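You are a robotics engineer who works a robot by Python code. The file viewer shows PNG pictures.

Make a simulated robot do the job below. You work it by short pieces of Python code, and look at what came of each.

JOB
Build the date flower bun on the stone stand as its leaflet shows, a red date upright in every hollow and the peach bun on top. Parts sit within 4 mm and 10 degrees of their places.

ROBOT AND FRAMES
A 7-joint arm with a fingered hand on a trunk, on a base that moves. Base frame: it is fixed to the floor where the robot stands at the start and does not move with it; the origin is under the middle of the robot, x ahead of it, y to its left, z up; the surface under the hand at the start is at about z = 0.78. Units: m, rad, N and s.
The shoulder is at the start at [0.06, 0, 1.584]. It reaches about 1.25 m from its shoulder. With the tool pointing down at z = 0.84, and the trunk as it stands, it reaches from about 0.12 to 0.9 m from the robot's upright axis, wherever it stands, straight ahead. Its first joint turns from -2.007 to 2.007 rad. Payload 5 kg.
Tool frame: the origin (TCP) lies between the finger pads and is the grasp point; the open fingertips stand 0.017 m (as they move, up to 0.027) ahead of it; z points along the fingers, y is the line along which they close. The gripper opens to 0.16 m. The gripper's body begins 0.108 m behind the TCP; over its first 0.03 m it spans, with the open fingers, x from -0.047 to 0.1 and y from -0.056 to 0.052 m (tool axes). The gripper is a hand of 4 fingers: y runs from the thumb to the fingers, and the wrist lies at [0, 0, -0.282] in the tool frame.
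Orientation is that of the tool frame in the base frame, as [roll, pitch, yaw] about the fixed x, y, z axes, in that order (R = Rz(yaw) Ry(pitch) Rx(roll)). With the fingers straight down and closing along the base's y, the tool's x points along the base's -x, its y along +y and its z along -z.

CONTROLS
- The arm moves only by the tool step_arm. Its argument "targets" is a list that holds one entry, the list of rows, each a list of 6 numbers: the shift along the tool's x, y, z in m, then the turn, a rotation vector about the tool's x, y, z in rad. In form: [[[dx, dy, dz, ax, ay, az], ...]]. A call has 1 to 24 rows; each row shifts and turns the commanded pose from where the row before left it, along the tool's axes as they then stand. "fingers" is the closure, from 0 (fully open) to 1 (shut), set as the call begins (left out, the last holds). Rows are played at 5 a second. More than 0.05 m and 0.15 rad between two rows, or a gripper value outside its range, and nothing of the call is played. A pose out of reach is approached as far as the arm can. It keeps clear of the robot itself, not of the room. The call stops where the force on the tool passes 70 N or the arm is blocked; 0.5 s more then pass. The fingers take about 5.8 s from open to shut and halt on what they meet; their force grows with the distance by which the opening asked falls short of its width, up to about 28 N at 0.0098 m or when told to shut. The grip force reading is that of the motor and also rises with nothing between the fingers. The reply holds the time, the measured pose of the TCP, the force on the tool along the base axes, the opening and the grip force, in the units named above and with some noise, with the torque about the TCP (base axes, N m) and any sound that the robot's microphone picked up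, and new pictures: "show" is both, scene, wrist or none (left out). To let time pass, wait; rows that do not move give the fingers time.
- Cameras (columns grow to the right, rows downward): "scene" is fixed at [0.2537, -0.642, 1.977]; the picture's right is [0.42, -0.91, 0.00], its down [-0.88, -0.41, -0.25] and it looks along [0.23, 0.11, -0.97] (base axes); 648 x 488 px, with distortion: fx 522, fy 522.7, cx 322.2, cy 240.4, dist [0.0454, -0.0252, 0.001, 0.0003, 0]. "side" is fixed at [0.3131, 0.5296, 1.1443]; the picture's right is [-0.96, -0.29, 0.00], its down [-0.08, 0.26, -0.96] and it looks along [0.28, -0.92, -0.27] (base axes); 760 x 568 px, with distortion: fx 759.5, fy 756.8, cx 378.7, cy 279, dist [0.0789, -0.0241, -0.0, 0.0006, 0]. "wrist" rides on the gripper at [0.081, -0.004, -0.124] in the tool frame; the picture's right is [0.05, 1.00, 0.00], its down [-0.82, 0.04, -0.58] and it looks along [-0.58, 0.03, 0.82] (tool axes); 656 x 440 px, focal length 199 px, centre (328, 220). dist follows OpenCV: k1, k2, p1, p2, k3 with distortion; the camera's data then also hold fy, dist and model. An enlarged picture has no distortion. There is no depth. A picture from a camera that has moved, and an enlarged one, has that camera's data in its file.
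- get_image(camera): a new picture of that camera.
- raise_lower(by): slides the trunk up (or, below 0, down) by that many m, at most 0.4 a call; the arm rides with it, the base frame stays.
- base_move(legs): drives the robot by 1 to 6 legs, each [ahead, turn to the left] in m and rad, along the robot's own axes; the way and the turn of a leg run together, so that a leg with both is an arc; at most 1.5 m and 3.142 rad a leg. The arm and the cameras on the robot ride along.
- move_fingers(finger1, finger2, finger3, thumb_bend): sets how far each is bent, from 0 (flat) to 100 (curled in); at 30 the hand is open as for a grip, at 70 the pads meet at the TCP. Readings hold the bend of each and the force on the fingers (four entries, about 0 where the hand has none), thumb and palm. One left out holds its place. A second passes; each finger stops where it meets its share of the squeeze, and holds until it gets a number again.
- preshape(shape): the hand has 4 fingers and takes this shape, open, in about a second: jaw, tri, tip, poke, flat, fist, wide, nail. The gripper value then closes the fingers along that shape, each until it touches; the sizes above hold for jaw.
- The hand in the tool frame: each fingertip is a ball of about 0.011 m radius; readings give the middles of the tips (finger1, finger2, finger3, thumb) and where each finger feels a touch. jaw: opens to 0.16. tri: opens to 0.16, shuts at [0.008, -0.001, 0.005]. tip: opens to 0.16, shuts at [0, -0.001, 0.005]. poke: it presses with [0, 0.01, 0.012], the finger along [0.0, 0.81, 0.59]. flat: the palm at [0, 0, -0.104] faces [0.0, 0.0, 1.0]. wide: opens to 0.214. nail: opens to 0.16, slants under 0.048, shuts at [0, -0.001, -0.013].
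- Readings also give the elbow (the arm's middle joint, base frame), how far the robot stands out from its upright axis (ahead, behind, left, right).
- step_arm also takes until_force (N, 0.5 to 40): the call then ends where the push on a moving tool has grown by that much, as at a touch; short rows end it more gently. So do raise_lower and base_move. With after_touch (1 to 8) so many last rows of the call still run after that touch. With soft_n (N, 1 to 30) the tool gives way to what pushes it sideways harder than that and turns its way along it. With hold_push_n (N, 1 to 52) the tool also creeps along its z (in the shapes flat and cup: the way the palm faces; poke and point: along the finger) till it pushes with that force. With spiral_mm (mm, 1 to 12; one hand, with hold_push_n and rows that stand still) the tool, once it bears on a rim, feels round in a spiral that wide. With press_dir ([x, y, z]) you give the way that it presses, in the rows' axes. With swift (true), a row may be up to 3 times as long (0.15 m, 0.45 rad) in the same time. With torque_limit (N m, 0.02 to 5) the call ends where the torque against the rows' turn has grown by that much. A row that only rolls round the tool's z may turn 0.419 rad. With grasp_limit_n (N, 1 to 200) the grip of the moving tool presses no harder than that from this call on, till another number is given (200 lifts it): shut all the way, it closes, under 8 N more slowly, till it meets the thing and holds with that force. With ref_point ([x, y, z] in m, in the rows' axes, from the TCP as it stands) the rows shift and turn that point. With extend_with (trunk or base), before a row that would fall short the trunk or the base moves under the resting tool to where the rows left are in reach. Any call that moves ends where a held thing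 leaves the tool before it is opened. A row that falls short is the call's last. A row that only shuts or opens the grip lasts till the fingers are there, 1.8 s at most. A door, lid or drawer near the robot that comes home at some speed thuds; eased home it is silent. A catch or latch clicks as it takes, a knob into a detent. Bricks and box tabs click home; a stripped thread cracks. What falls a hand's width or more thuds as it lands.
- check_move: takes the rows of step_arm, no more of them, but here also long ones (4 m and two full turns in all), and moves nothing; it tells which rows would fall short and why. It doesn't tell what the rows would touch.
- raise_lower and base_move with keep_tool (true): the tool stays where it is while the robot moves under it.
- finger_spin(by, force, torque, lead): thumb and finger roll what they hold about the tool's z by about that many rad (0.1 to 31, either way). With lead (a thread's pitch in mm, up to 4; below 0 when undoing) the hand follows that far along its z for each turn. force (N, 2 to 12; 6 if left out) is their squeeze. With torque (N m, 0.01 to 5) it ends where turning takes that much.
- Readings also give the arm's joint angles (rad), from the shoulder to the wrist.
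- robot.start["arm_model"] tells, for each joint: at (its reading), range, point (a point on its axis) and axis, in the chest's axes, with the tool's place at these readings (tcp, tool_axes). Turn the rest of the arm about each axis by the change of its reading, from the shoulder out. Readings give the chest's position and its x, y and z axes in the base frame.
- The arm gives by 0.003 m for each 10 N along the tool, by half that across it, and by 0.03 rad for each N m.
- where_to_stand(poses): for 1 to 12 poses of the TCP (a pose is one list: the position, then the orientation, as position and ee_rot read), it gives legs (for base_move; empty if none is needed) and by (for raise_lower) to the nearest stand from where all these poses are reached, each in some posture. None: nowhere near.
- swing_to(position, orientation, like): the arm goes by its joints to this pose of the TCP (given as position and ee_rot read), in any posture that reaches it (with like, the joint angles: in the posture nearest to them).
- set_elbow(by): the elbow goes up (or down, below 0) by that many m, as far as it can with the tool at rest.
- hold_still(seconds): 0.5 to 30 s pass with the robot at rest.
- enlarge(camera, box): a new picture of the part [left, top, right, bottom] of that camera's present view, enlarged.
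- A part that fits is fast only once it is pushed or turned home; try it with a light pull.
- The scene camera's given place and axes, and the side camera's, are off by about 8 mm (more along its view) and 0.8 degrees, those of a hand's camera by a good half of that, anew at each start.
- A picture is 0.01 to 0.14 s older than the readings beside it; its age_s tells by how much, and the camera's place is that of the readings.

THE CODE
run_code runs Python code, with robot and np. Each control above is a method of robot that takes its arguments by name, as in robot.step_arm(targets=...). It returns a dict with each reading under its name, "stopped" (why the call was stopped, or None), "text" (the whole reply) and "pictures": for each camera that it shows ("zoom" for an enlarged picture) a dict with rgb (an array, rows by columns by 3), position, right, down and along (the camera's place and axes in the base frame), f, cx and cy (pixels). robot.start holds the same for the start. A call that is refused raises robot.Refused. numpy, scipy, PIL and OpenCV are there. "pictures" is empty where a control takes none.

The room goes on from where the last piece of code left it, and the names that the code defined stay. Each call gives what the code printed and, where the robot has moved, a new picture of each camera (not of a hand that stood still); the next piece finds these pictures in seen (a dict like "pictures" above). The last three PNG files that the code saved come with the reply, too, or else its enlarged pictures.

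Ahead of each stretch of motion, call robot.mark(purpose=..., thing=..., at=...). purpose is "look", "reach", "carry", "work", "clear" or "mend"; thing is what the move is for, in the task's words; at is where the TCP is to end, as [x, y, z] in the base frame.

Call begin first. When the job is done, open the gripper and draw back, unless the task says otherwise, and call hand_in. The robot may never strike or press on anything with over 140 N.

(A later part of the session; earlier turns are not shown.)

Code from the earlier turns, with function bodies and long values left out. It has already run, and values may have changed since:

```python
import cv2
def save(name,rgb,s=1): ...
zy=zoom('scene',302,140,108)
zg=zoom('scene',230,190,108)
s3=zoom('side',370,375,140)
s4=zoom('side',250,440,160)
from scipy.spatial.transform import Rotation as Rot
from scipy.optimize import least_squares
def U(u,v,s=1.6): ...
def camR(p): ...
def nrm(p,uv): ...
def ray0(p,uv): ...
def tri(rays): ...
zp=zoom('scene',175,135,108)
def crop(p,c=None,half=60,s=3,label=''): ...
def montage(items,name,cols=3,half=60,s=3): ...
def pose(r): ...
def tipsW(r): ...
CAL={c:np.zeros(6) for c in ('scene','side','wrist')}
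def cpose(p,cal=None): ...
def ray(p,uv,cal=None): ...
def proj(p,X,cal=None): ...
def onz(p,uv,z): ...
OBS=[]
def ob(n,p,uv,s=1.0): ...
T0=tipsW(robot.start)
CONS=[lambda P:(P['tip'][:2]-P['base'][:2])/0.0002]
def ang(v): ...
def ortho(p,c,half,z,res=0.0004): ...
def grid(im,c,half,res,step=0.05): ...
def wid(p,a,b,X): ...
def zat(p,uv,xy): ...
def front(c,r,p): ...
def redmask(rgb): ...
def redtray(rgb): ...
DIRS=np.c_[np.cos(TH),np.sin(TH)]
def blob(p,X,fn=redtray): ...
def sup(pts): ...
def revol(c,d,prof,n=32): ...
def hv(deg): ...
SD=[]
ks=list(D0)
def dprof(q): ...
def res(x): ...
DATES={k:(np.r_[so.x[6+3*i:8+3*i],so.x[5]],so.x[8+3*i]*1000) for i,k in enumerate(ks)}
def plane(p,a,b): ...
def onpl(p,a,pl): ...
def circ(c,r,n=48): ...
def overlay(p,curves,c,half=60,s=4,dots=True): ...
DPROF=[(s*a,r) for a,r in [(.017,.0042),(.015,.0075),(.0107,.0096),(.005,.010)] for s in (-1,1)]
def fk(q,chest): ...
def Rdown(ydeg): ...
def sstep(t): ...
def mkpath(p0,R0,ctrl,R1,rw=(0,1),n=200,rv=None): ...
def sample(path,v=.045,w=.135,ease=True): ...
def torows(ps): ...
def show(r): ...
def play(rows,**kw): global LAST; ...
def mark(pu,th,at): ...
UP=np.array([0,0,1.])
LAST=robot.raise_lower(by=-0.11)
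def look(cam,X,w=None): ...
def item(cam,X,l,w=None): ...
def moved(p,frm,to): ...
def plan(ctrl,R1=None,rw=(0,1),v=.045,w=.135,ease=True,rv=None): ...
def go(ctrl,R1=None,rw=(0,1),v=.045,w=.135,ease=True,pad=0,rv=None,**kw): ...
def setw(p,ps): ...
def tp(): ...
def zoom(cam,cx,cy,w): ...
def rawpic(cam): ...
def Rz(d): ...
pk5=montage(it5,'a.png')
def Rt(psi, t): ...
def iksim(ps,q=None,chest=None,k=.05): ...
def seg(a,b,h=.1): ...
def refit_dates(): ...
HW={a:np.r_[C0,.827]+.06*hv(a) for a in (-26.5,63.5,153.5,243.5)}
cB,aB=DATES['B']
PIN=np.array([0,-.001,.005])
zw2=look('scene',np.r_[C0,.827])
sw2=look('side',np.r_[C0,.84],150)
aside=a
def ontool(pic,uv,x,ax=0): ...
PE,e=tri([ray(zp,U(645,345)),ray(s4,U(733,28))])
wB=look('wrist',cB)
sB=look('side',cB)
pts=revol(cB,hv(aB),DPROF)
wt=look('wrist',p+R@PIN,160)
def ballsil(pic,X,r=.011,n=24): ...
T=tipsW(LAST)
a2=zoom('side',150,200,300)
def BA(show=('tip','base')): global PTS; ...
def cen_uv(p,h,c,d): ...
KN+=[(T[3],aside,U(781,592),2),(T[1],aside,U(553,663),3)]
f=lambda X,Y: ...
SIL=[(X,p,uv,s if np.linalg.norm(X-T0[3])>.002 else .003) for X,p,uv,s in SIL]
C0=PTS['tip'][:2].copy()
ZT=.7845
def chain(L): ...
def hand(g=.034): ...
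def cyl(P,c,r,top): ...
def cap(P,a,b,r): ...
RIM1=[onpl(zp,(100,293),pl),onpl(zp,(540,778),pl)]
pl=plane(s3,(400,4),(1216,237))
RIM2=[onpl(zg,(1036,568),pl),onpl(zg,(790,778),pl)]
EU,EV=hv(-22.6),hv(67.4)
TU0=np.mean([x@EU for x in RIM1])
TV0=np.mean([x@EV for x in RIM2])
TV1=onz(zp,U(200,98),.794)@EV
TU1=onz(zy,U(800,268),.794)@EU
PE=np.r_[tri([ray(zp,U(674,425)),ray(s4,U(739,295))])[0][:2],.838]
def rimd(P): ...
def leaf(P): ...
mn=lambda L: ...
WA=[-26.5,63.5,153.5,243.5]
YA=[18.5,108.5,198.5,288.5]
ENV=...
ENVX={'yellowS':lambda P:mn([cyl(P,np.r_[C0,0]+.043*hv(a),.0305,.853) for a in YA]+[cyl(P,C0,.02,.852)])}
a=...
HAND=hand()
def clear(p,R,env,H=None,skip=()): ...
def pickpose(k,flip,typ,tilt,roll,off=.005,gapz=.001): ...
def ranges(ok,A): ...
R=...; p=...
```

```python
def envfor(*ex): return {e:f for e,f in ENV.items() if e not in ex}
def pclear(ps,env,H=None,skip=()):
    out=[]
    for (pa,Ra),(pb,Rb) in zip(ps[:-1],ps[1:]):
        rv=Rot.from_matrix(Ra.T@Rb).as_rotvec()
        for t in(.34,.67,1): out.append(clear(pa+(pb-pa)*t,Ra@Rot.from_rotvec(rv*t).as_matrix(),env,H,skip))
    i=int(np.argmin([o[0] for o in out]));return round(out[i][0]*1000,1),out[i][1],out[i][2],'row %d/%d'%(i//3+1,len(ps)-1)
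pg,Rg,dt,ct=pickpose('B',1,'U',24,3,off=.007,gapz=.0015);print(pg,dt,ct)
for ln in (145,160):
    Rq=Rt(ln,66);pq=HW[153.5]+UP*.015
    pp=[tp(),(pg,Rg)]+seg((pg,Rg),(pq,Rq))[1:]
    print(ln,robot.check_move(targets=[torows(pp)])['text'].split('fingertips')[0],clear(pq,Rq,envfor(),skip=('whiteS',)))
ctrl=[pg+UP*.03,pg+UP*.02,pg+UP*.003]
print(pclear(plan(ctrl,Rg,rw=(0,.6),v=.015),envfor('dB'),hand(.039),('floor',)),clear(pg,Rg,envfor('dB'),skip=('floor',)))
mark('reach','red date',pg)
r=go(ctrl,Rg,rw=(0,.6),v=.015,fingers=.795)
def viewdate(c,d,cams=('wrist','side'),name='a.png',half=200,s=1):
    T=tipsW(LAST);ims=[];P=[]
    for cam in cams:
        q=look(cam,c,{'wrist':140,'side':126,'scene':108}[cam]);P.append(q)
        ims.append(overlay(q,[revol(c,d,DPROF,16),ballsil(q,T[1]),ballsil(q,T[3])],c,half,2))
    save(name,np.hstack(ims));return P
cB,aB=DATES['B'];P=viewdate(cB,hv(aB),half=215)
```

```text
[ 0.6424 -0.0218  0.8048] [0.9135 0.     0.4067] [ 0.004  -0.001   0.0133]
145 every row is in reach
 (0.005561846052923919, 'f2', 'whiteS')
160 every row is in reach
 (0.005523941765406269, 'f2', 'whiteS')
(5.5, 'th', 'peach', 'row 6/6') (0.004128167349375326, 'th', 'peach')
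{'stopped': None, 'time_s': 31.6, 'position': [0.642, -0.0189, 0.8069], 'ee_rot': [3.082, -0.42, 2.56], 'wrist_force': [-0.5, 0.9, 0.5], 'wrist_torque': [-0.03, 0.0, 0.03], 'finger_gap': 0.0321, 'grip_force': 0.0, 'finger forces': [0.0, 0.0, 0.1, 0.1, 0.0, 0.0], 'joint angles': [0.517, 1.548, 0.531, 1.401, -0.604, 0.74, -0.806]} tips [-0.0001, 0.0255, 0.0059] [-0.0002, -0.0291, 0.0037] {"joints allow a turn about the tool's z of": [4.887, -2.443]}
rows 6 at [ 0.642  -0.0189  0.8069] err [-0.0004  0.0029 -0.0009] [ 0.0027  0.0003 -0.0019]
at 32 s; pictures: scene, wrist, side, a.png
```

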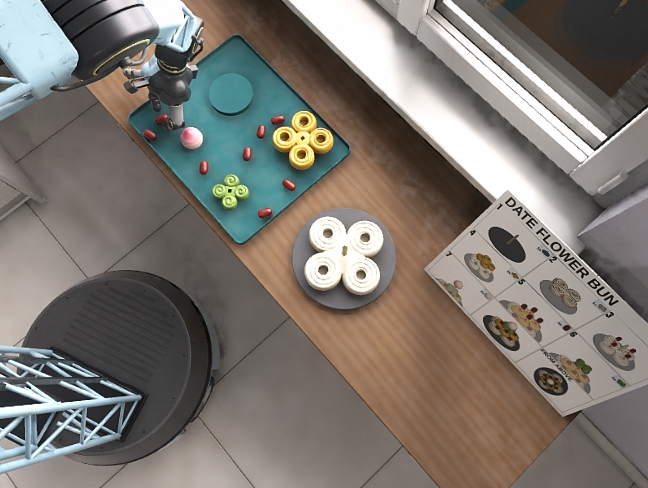

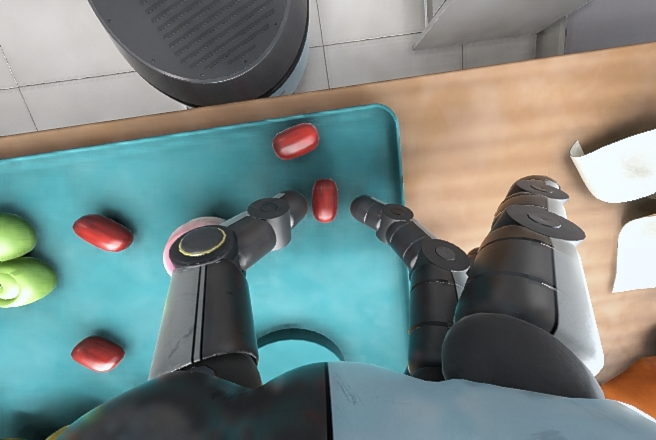

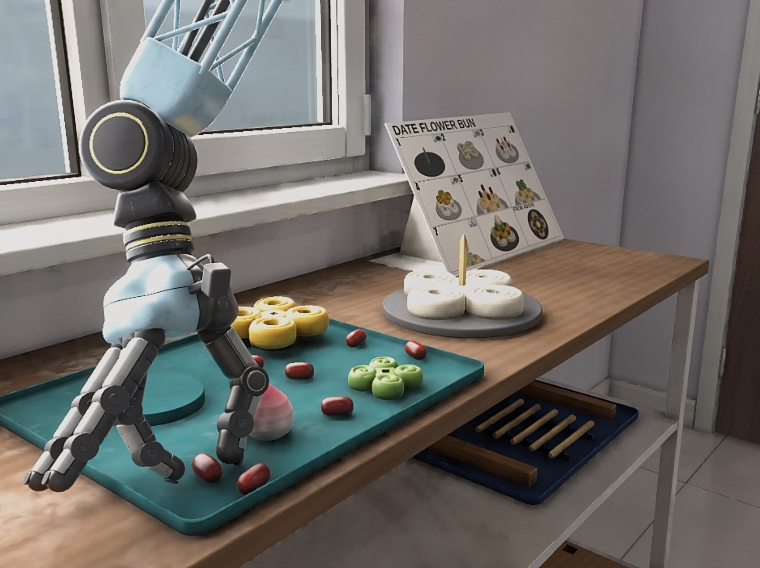

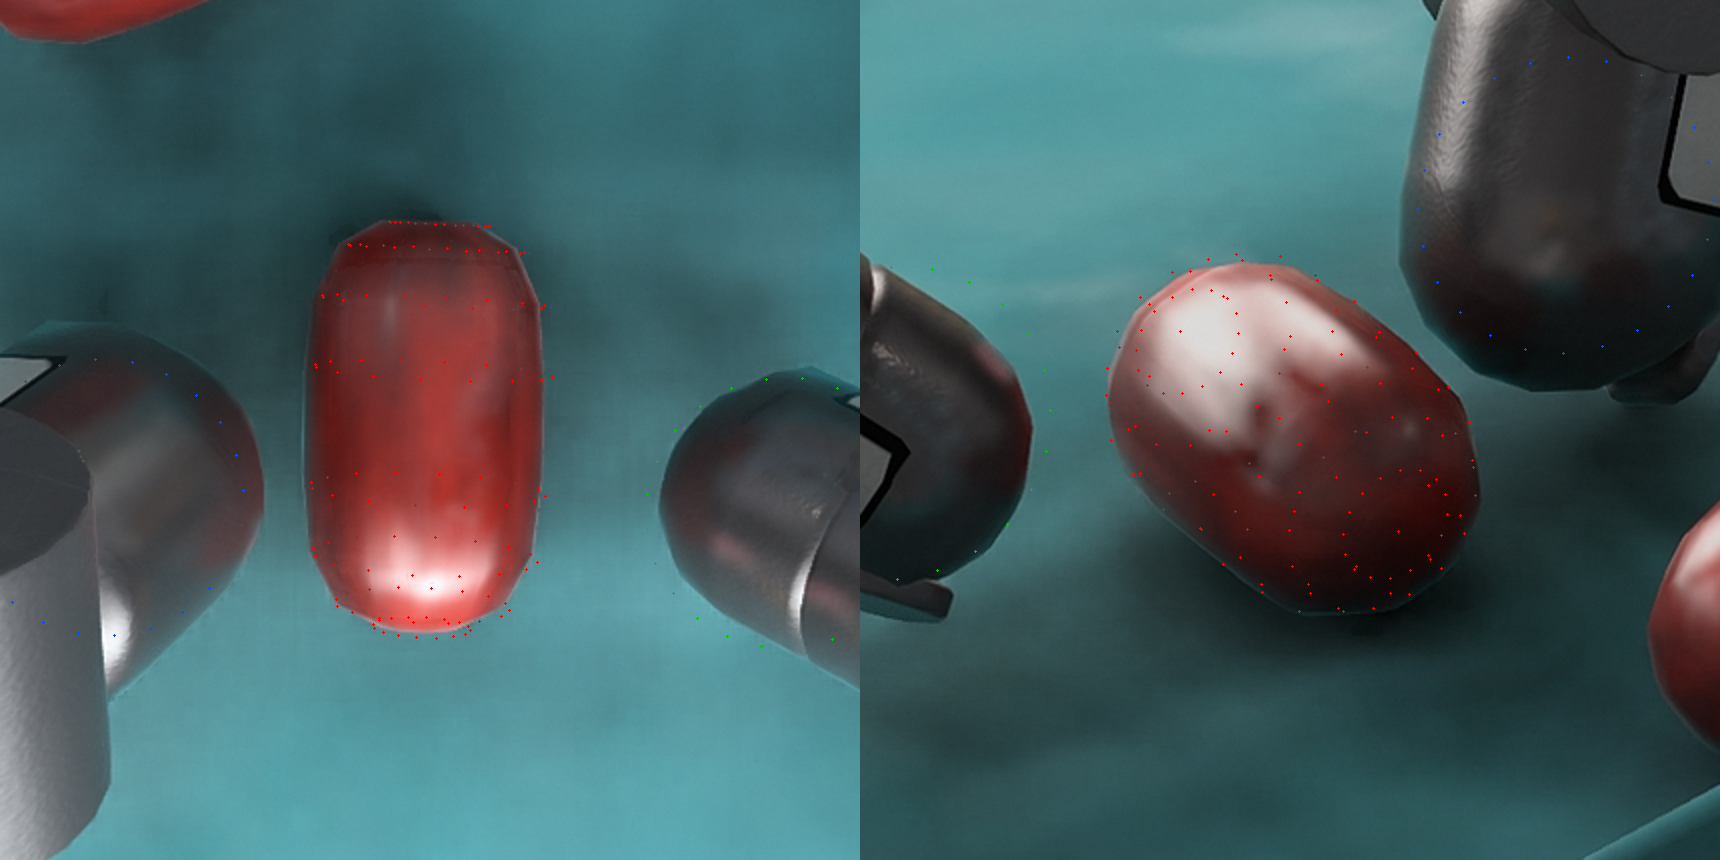

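```python
p,R=tp()
r=go([p-.002*hv(55.4)-UP*.001,p-.002*hv(55.4)-UP*.005],v=.0015,ease=False,until_force=2.5)
print('tips',tipsW(LAST))
r=play([[0.]*6],fingers=1,grasp_limit_n=5);print('tips',tipsW(LAST),r['fingertips'])
P=viewdate(cB,hv(aB),half=215)
```

```text
{'stopped': "stopped in row 2: the force on the tool changed by as much as was asked; the commanded pose now lies on the row's line, as far along as the tool got", 'time_s': 32.6, 'position': [0.6415, -0.0189, 0.8072], 'ee_rot': [3.082, -0.419, 2.562], 'wrist_force': [-1.0, -0.3, 0.6], 'wrist_torque': [-0.01, 0.03, 0.02], 'finger_gap': 0.032, 'grip_force': 0.1, 'finger forces': [0.0, 0.0, 0.0, 0.1, 1.0, 0.0], 'joint angles': [0.517, 1.548, 0.529, 1.403, -0.604, 0.738, -0.806]} tips [-0.0001, 0.0255, 0.0059] [-0.0002, -0.0291, 0.0037] {'touch': [None, None, None, [-0.0077, -0.0322, 0.0191]], "joints allow a turn about the tool's z of": [4.887, -2.443], 'stopped in row 2': "the force on the tool changed by as much as was asked; the commanded pose now lies on the row's line, as far along as the tool got"}
rows 4 at [ 0.6415 -0.0189  0.8072] err [0.0006 0.0016 0.0053] [-0.0005 -0.0008  0.002 ]
tips [[ 0.6929  0.0936  0.8384]
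 [ 0.6542  0.0036  0.8032]
 [ 0.7386  0.0637  0.8144]
 [ 0.624  -0.0419  0.8022]]
{'stopped': None, 'time_s': 34.1, 'position': [0.6416, -0.0202, 0.8066], 'ee_rot': [3.082, -0.419, 2.563], 'wrist_force': [0.5, -2.1, 0.2], 'wrist_torque': [-0.01, -0.02, 0.03], 'finger_gap': 0.0141, 'grip_force': 4.4, 'finger forces': [0.1, 4.6, 0.0, 0.0, 4.6, 0.1], 'joint angles': [0.518, 1.548, 0.529, 1.405, -0.604, 0.737, -0.806]} tips [0.0005, 0.0161, 0.0064] [0.0001, -0.0197, 0.0044] {'mean force': [-0.21, -0.2, 0.22], 'touch': [None, [-0.0003, 0.0084, 0.0075], None, [-0.0008, -0.0112, 0.0075]], "joints allow a turn about the tool's z of": [4.887, -2.443]}
tips [[ 0.6859  0.087   0.8311]
 [ 0.6484 -0.005   0.8018]
 [ 0.7321  0.057   0.8072]
 [ 0.629  -0.0352  0.8016]] [[0.0297, 0.1146, -0.0068], [0.0005, 0.0161, 0.0064], [-0.0304, 0.1148, -0.0074], [0.0001, -0.0197, 0.0044]]
at 34 s; pictures: scene, wrist, side, a.png
```

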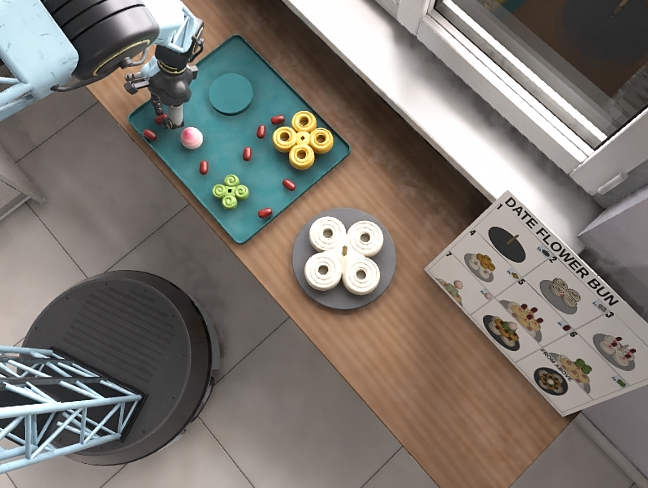

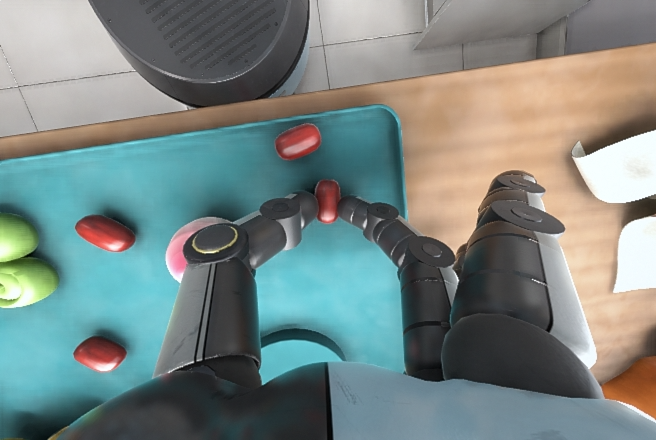

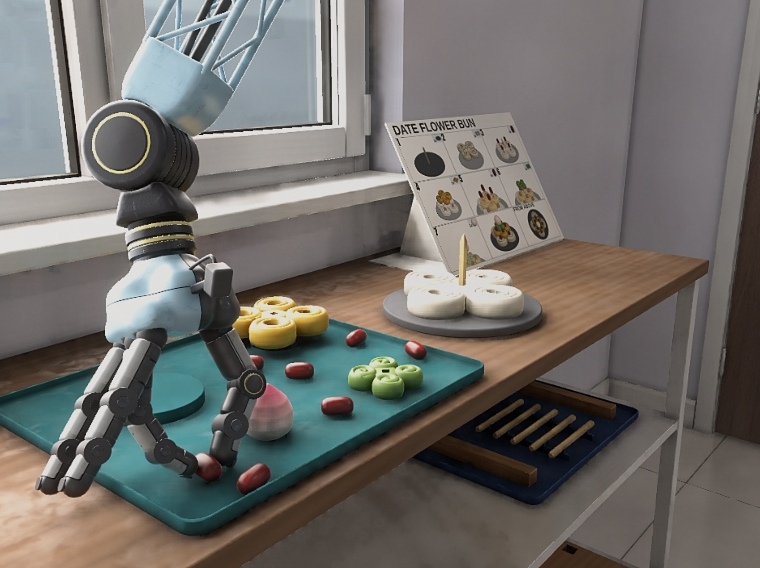

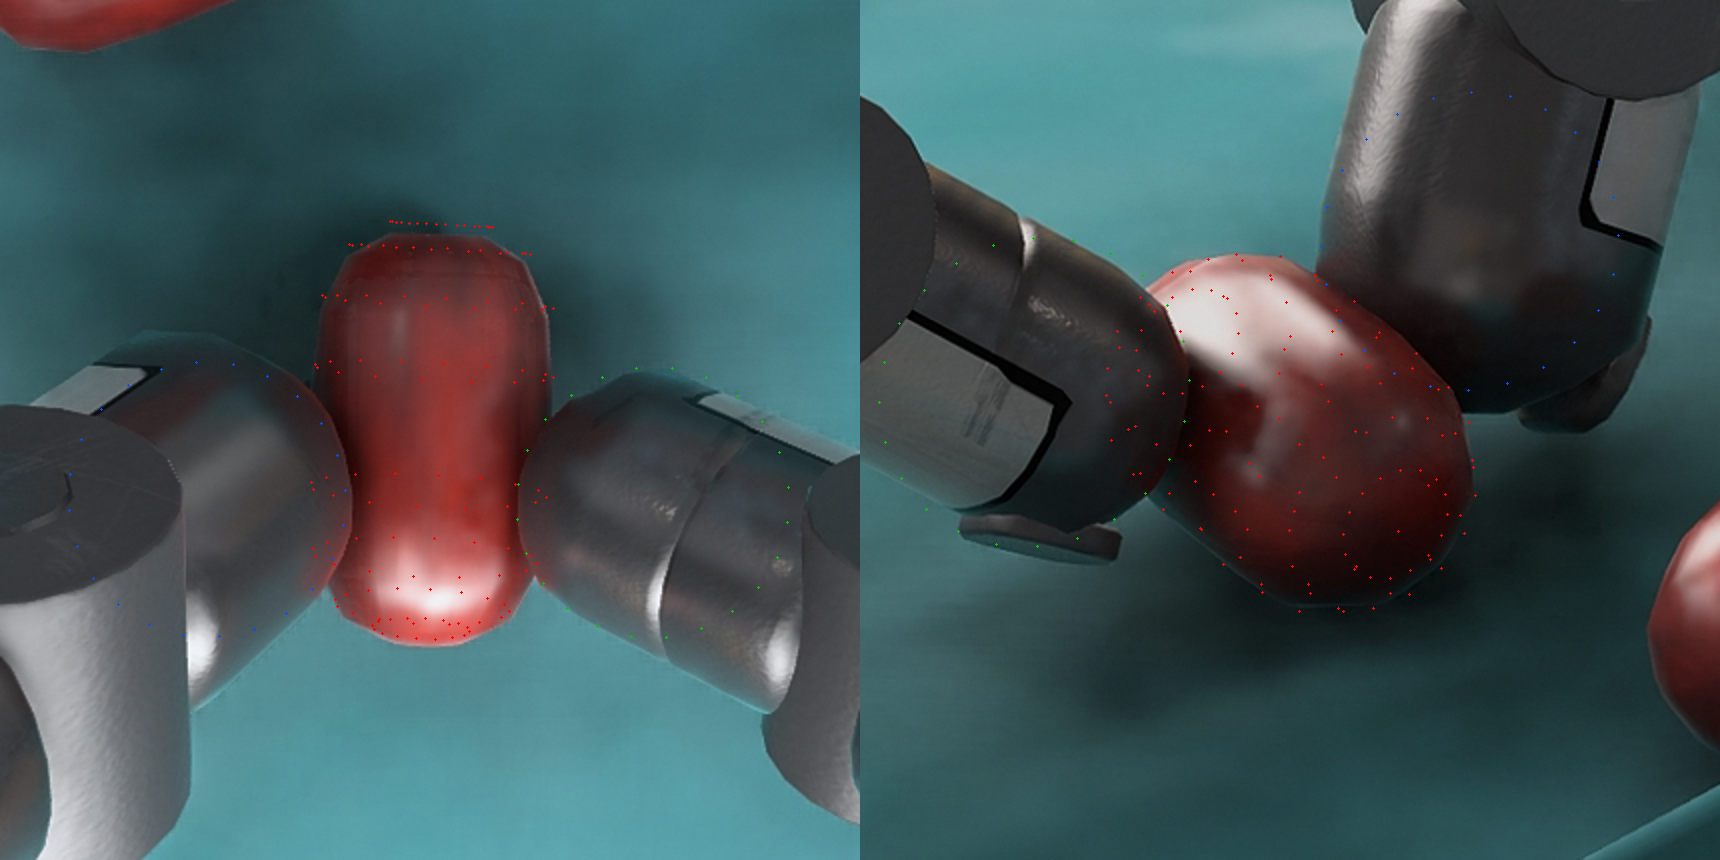

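```python
print('floor',np.array([0.6415,-0.0189,0.8072])+Rot.from_euler('xyz',[3.082,-0.419,2.562]).as_matrix()@[-0.0077,-0.0322,0.0191])
hs={th:onz(zw2,U(*q),.8265) for th,q in [(63.5,(359,194)),(-26.5,(717,234)),(243.5,(680,586)),(153.5,(316,544))]}
cw=np.mean(list(hs.values()),0);da=np.mean([(ang(h-cw)-th+180)%360-180 for th,h in hs.items()]);rw_=np.mean([np.linalg.norm(h-cw) for h in hs.values()])
HW={th:np.r_[cw[:2],.8275]+rw_*hv(th+da) for th in hs};print(cw,da,rw_,hs,HW)
def hand(g=.032,load=True):
    s=(g-.039)/2
    H={'f2':chain([(0,.035,-.107,.0135),(0,.061+s*.3,-.05,.015),(0,.0495+s*.9,-.011,.014)]),
       'f2t':np.r_[chain([(0,.0495+s*.9,-.011,.012),(0,.0304+s,.006,.011)]),[[x,y+s,z,.001] for x in(-.006,.006) for y,z in((.028,.0185),(.038,.015))]],
       'th':chain([(0,-.0355,-.1045,.017),(0,-.062-s*.4,-.052,.018),(0,-.041-s,-.0167,.015)]),
       'tht':np.r_[chain([(0,-.041-s,-.0167,.013),(0,-.032-s,.0045,.0125)]),[[x,y-s,z,.001] for x in(-.0072,.0072) for y,z in((-.036,.0183),(-.045,.011))]],
       'palm':np.array([(x,y,z,.02) for x in(-.04,-.02,0,.03) for y in(-.037,0,.035) for z in(-.125,-.15)]),
       'cam':chain([(.05,-.005,-.135,.01),(.094,-.005,-.137,.019)]),
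       'wrist':chain([(0,0,-.17,.035),(0,0,-.22,.045),(0,0,-.282,.068)])}
    for n,x in(('f1',.03),('f3',-.03)): H[n]=np.r_[chain([(x,.035,-.107,.0135),(x,.079,-.062,.015),(x,.107,-.032,.014),(x,.125,-.015,.012)]),[[x,.115,-.007,.0115]]]
    return H
HAND=hand();ZT=.785
def upright(dt,psi):
    R=Rt(psi,90-np.degrees(np.arcsin(dt[2]))) if dt[0]>0 else Rt(psi,np.degrees(np.arcsin(dt[2]))-90)
    d=R@dt;ax=np.cross(d,-UP);return Rot.from_rotvec(ax).as_matrix()@R
p,R=tp();DT=R.T@hv(aB+180);CT=R.T@(cB-hv(aB+180)*.0005-p);print(DT,CT)
Rq=upright(DT,160);pq=HW[153.5]+UP*(.017+.012)-Rq@CT
ctrl=[p+UP*.10,p+UP*.12+[-.02,-.06,0],pq+UP*.07,pq]
ps=plan(ctrl,Rq,rw=(.12,.92),v=.04);print(pclear(ps,envfor('dB'),hand(.016),('floor',)),robot.check_move(targets=[torows(ps)])['text'])
```

```text
floor [ 0.6233 -0.044   0.7849]
[ 0.5097 -0.5657  0.8265] -0.16156284330093484 0.059603629109705805 {63.5: array([ 0.5364, -0.5125,  0.8265]), -26.5: array([ 0.5631, -0.5925,  0.8265]), 243.5: array([ 0.483 , -0.6189,  0.8265]), 153.5: array([ 0.4564, -0.5389,  0.8265])} {63.5: array([ 0.5365, -0.5125,  0.8275]), -26.5: array([ 0.563 , -0.5925,  0.8275]), 243.5: array([ 0.483 , -0.619 ,  0.8275]), 153.5: array([ 0.4565, -0.539 ,  0.8275])}
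[0.9132 0.0011 0.4075] [ 0.0013 -0.002   0.014 ]
(12.2, 'th', 'peach', 'row 1/19') every row is in reach
fingertips at the last pose, as now bent (base frame): [[0.466, -0.419, 0.841], [0.454, -0.519, 0.863], [0.489, -0.426, 0.896], [0.44, -0.552, 0.864]]
at 34 s; pictures: scene, wrist, side
```

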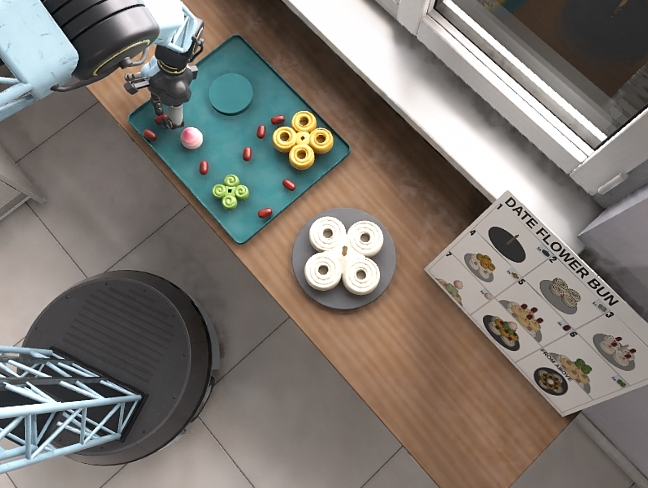

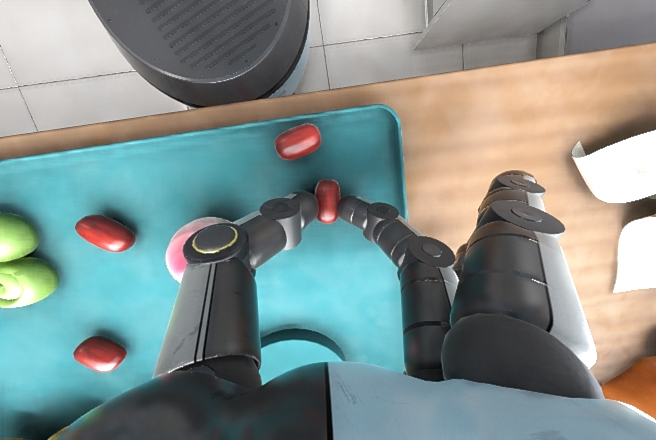

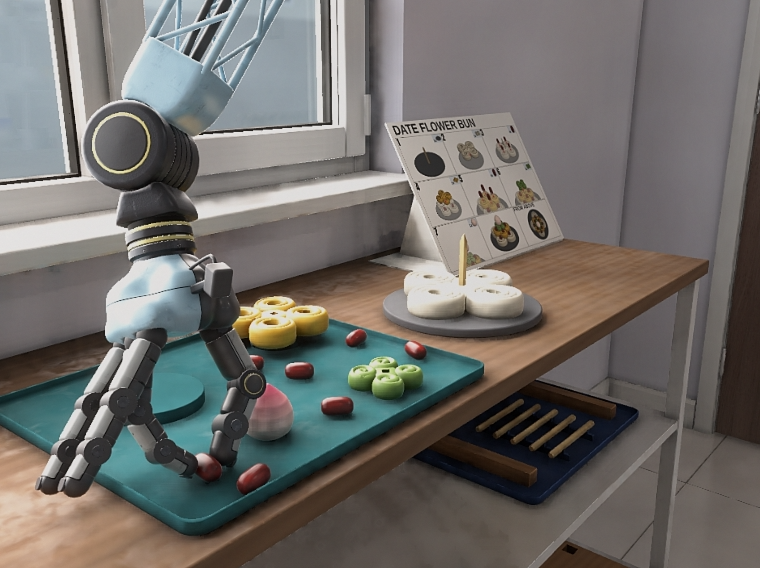

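```python
wref=P[0]
mark('carry','red date',pq-UP*.021)
r=go(ctrl,Rq,rw=(.12,.92),v=.04)
p,R=tp();P=viewdate(p+R@CT,R@DT,cams=('wrist','side','scene'),half=150)
```

```text
{'stopped': 'stopped in row 4: the held thing left the tool; the commanded pose is now the measured one', 'time_s': 35.3, 'position': [0.6308, -0.0562, 0.8791], 'ee_rot': [3.078, -0.313, 2.569], 'wrist_force': [-0.1, 0.7, -0.5], 'wrist_torque': [0.02, 0.04, 0.01], 'finger_gap': 0.0001, 'grip_force': 0.0, 'finger forces': [0.0, 0.0, 0.0, 0.0, 0.0, 0.0], 'joint angles': [0.559, 1.349, 0.482, 1.635, -0.644, 0.6, -0.75]} tips [-0.0003, 0.0082, 0.0051] [-0.0004, -0.014, 0.0041] {"joints allow a turn about the tool's z of": [5.061, -2.618], 'stopped in row 4': 'the held thing left the tool; the commanded pose is now the measured one'}
rows 19 at [ 0.6308 -0.0562  0.8791] err [0.1851 0.4767 0.0157] [ 0.7095  1.2838 -0.1545]
at 35 s; pictures: scene, wrist, side, a.png
```

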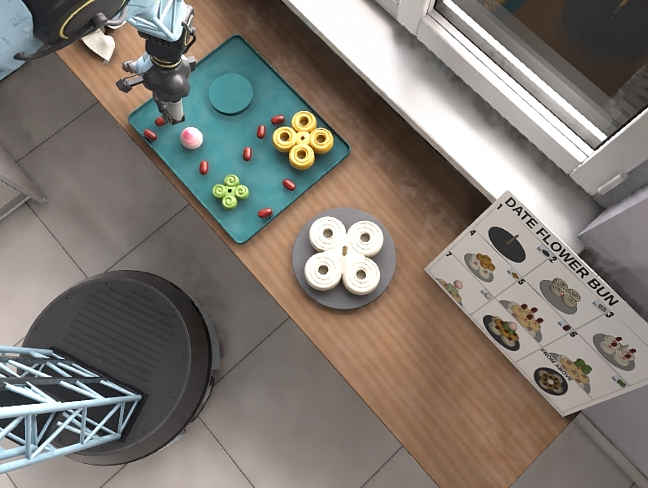

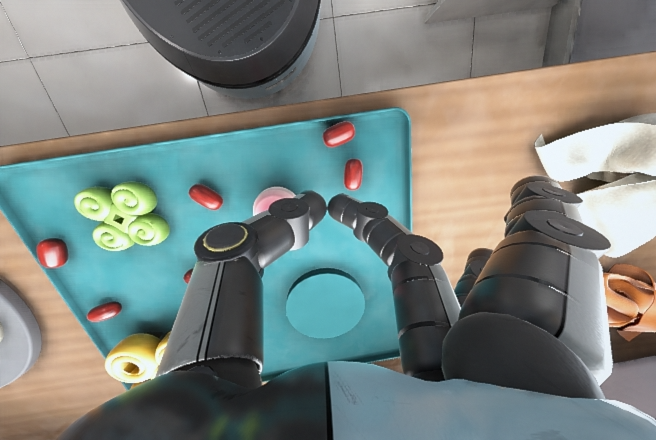

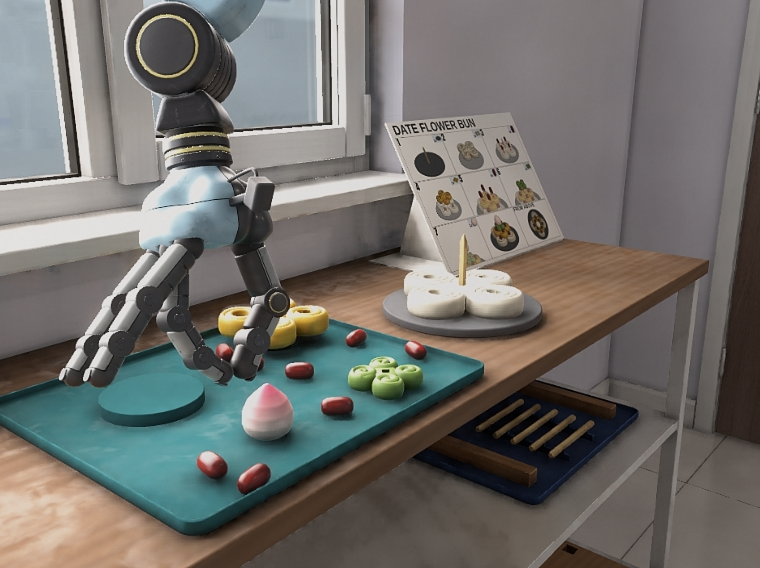

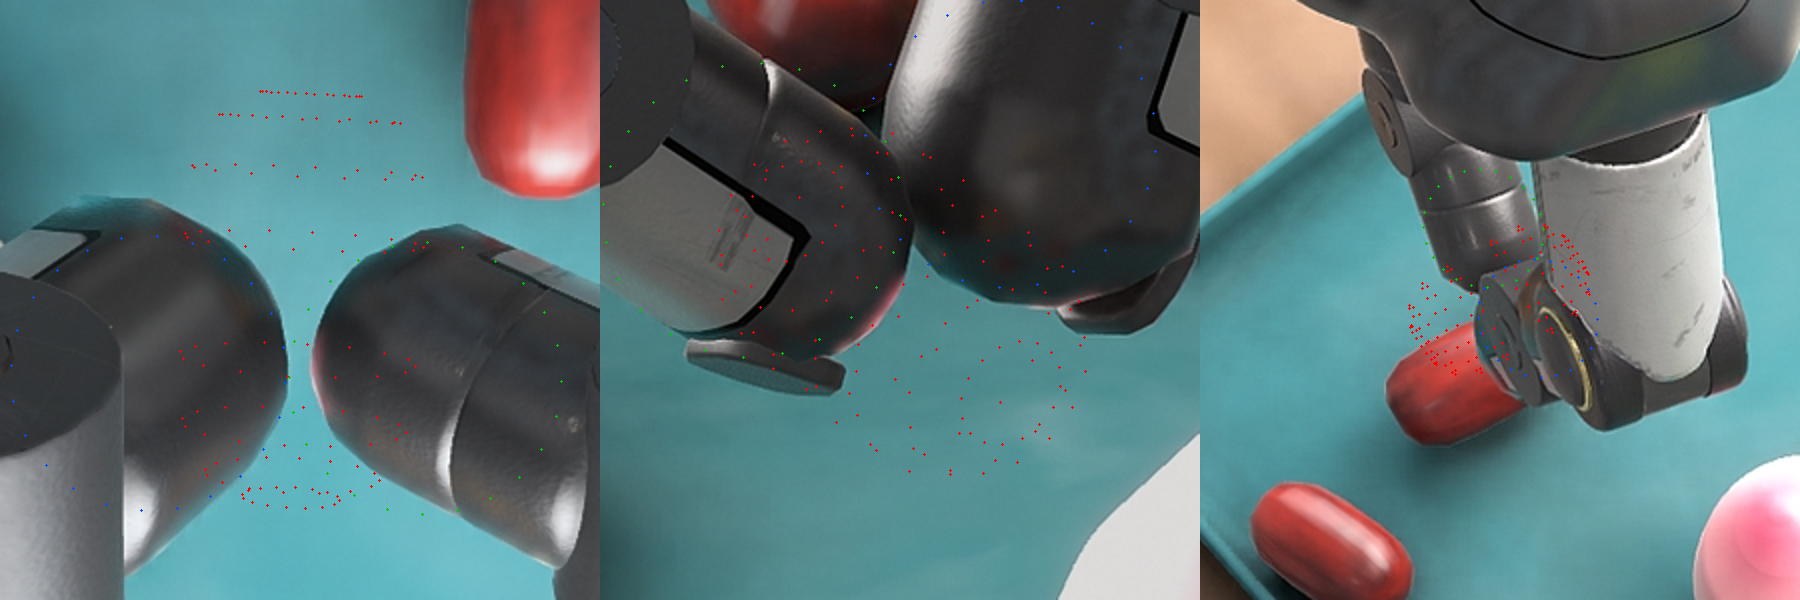

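```python
def fitflat(k,pics):
    H=[(q,sup(blob(q,DATES[k][0]))+.4) for q in pics];c,a=DATES[k]
    so=least_squares(lambda x:np.concatenate([sup(proj(q,revol(np.r_[x[:2],c[2]],hv(x[2]*1000),DPROF)))-h for q,h in H]),np.r_[c[:2],a/1000],loss='soft_l1',x_scale=.001)
    print(k,'fit',so.x[:2],so.x[2]*1000,'moved',so.x[:2]-c[:2],'rms',np.std(so.fun).round(2));return np.r_[so.x[:2],c[2]],so.x[2]*1000
DATES['B']=fitflat('B',[look('wrist',cB),look('side',cB)]);cB,aB=DATES['B']
Rh=Rt(aB+180,-10);ph=cB-hv(aB+180)*.004+UP*.04
mark('mend','red date',ph)
LAST=robot.preshape(shape='nail');show(LAST)
r=go([ph+UP*.03,ph],Rh,v=.02,fingers=.8);print(r['text'])
p,R=tp();aside=look('side',p-R[:,2]*.04,330);save('a.png',aside['rgb'],1.6)
```

```text
B fit [ 0.6296 -0.0224] -36.93376767222989 moved [-0.0051 -0.0054] rms 6.03
{'stopped': None, 'time_s': 36.8, 'position': [0.6303, -0.0559, 0.8795], 'ee_rot': [3.078, -0.313, 2.569], 'wrist_force': [0.6, 0.4, 0.9], 'wrist_torque': [-0.03, 0.01, 0.03], 'finger_gap': 0.1597, 'grip_force': 0.0, 'finger forces': [0.0, 0.0, 0.0, 0.0, 0.1, 0.1], 'joint angles': [0.559, 1.351, 0.483, 1.634, -0.644, 0.604, -0.752]} tips [-0.0004, 0.0837, 0.0086] [0.0005, -0.0863, 0.0073] {}
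{'stopped': None, 'time_s': 38.5, 'position': [0.6329, -0.0253, 0.8357], 'ee_rot': [3.135, -0.169, 2.494], 'wrist_force': [0.3, -0.7, -0.2], 'wrist_torque': [-0.02, 0.02, -0.01], 'finger_gap': 0.0788, 'grip_force': 0.0, 'finger forces': [0.1, 0.1, 0.0, 0.1, 0.0, 0.1], 'joint angles': [0.344, 1.349, 0.311, 1.667, -0.682, 0.375, -0.51]} tips [-0.0006, 0.0402, -0.0009] [0.0002, -0.0578, 0.0046] {"joints allow a turn about the tool's z of": [4.887, -2.793]}
rows 6 at [ 0.6329 -0.0253  0.8357] err [ 0.0001 -0.0005  0.0014] [ 0.0019 -0.0083 -0.0041]
time_s: 38.5
position: [0.6329, -0.0253, 0.8357]
ee_rot: [3.135, -0.169, 2.494]
wrist_force: [0.3, -0.7, -0.2]
wrist_torque: [-0.02, 0.02, -0.01]
finger_gap: 0.0788
grip_force: 0.0
shape: nail
bend: [2.0, 56.0, 2.0, 47.0]
finger forces: [0.1, 0.1, 0.0, 0.1, 0.0, 0.1]
fingertips: [[0.0301, 0.1241, -0.0144], [-0.0006, 0.0402, -0.0009], [-0.0303, 0.1232, -0.0145], [0.0002, -0.0578, 0.0046]]
joint angles: [0.344, 1.349, 0.311, 1.667, -0.682, 0.375, -0.51]
elbow: [0.5306, -0.1543, 1.5424]
joints allow a turn about the tool's z of: [4.887, -2.793]
trunk travel left (down, up): [-0.828, 0.162]
robot x, y, heading: [-0.0008, 0.0016, -0.002]
stands out: [0.75, 0.31, 0.35, 0.35]
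chest position: [-0.0001, 0.0006, 1.4724]
chest axes: [[1.0, 0.0, -0.0002], [0.0, 1.0, 0.0001], [0.0002, -0.0001, 1.0]]
at 39 s; pictures: scene, wrist, side, a.png
```

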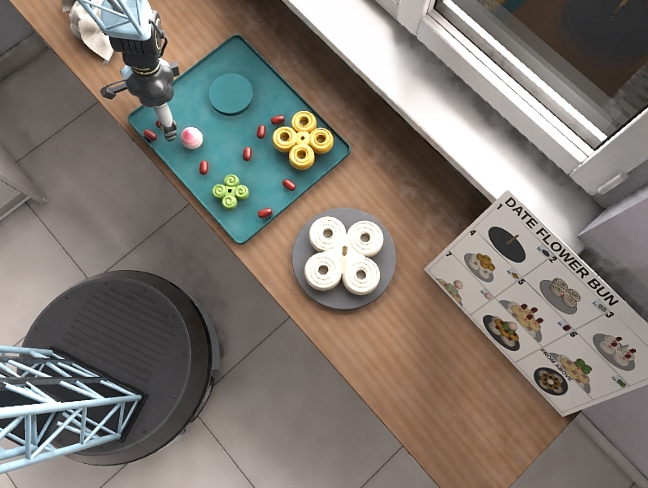

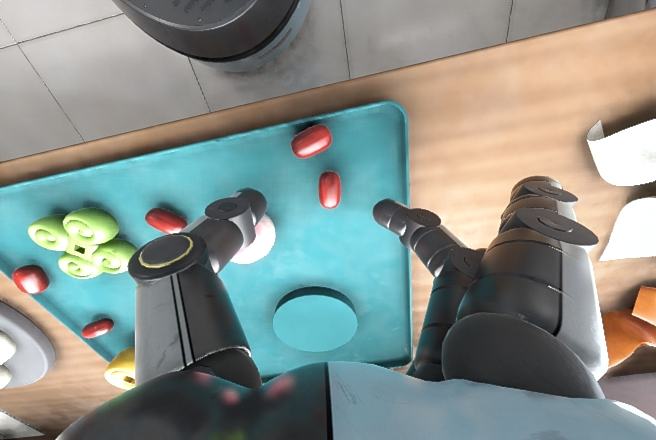

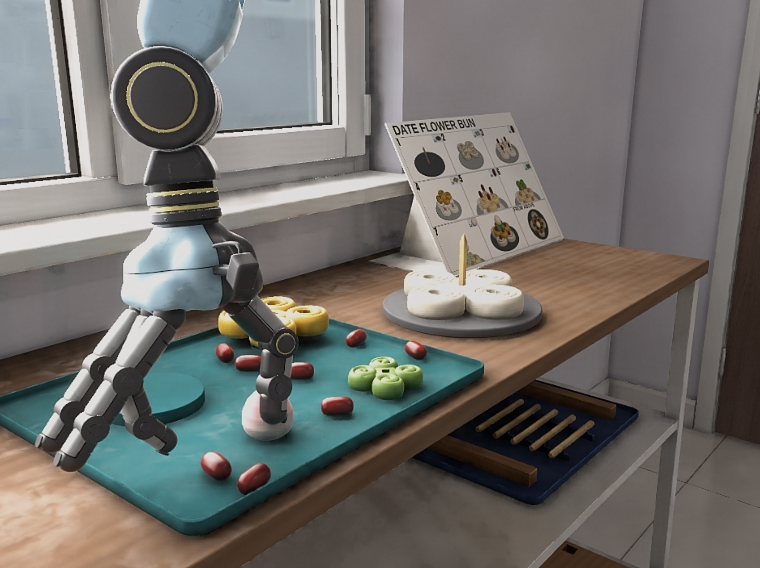

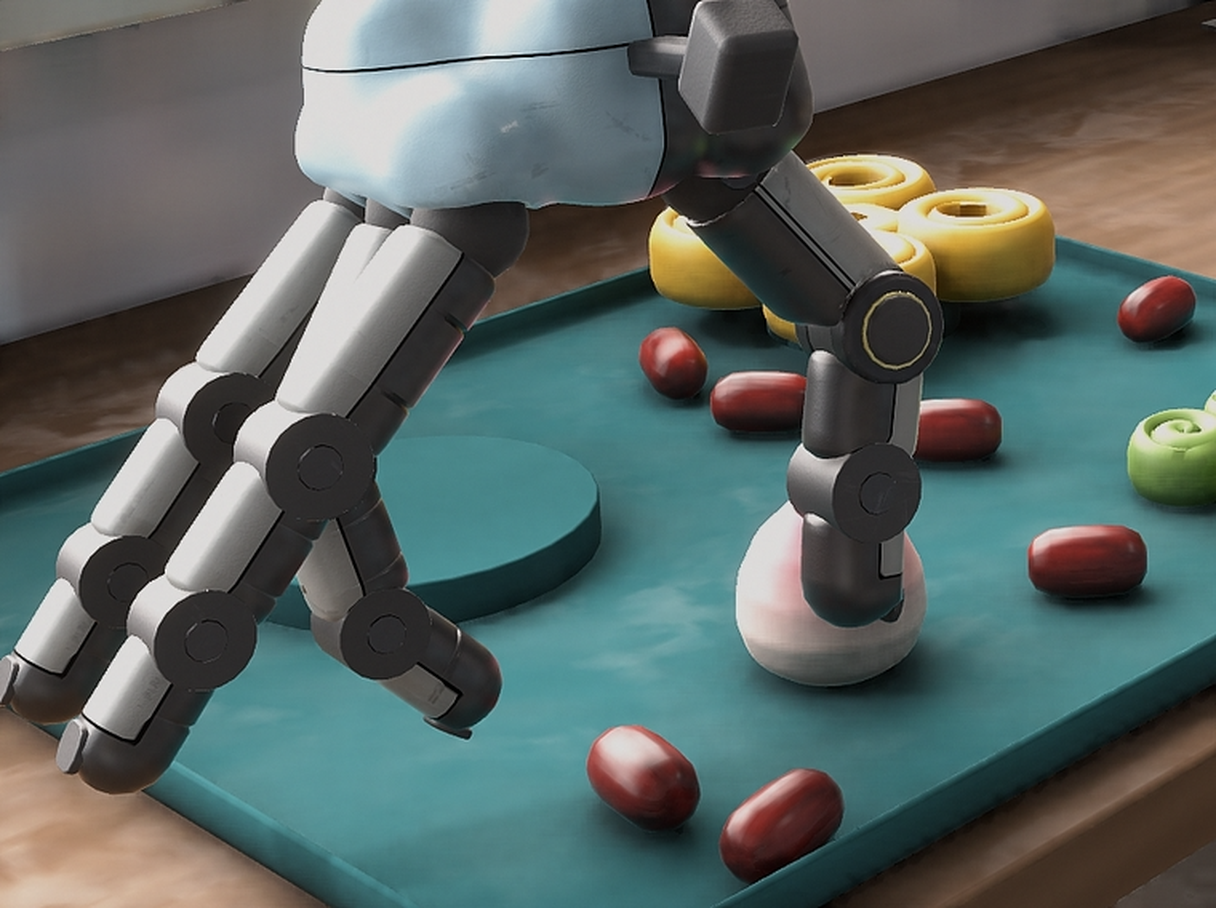

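```python
def redtray(rgb):
    a=rgb.astype(float); m=((a[...,0]>1.15*a[...,1])|((a[...,0]>0.99*a[...,1])&(a[...,0]>150)))
    return m
def blob(p,X,fn=None):
    m=(fn or redtray)(p['rgb']).astype(np.uint8); m=cv2.morphologyEx(m,cv2.MORPH_OPEN,np.ones((3,3)))
    n,lab,st,ce=cv2.connectedComponentsWithStats(m); uv=proj(p,X)
    k=min([k for k in range(1,n) if st[k,4]>300],key=lambda k:np.linalg.norm(ce[k]-uv))
    ys,xs=np.nonzero(lab==k); return np.c_[xs,ys].astype(float)
DATES['B']=fitflat('B',[look('wrist',cB),look('side',cB)])
LAST=robot.hold_still(seconds=2);print(LAST['text'])
DATES['B']=fitflat('B',[look('side',cB)]);cB,aB=DATES['B']
p,R=tp();aside=look('side',p-R[:,2]*.01,200);save('b.png',aside['rgb'],1.6)
P=viewdate(cB,hv(aB),half=215)
```

```text
B fit [ 0.6297 -0.0226] -32.041915313587886 moved [ 0.0001 -0.0002] rms 3.5
time_s: 41.4
position: [0.6327, -0.0253, 0.8358]
ee_rot: [3.138, -0.17, 2.498]
wrist_force: [-1.1, 0.1, 0.2]
mean force: [-0.05, 0.08, -0.1]
wrist_torque: [-0.01, 0.01, 0.02]
finger_gap: 0.0321
grip_force: 0.0
shape: nail
bend: [1.0, 67.0, 1.0, 52.0]
finger forces: [0.0, 0.1, 0.0, 0.0, 0.1, 0.1]
fingertips: [[0.03, 0.1253, -0.015], [0.0, 0.0276, -0.0128], [-0.0299, 0.1236, -0.0143], [0.0, -0.0287, -0.0133]]
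joint angles: [0.344, 1.347, 0.309, 1.669, -0.682, 0.375, -0.508]
elbow: [0.5306, -0.1543, 1.5424]
trunk travel left (down, up): [-0.828, 0.162]
robot x, y, heading: [-0.0008, 0.0016, -0.002]
stands out: [0.75, 0.31, 0.35, 0.35]
chest position: [-0.0002, 0.0007, 1.4724]
chest axes: [[1.0, 0.0, -0.0001], [0.0, 1.0, 0.0], [0.0001, 0.0, 1.0]]
B fit [ 0.629  -0.0228] -36.08608033101367 moved [-0.0007 -0.0002] rms 2.11
at 41 s; pictures: scene, wrist, side, b.png, a.png
```

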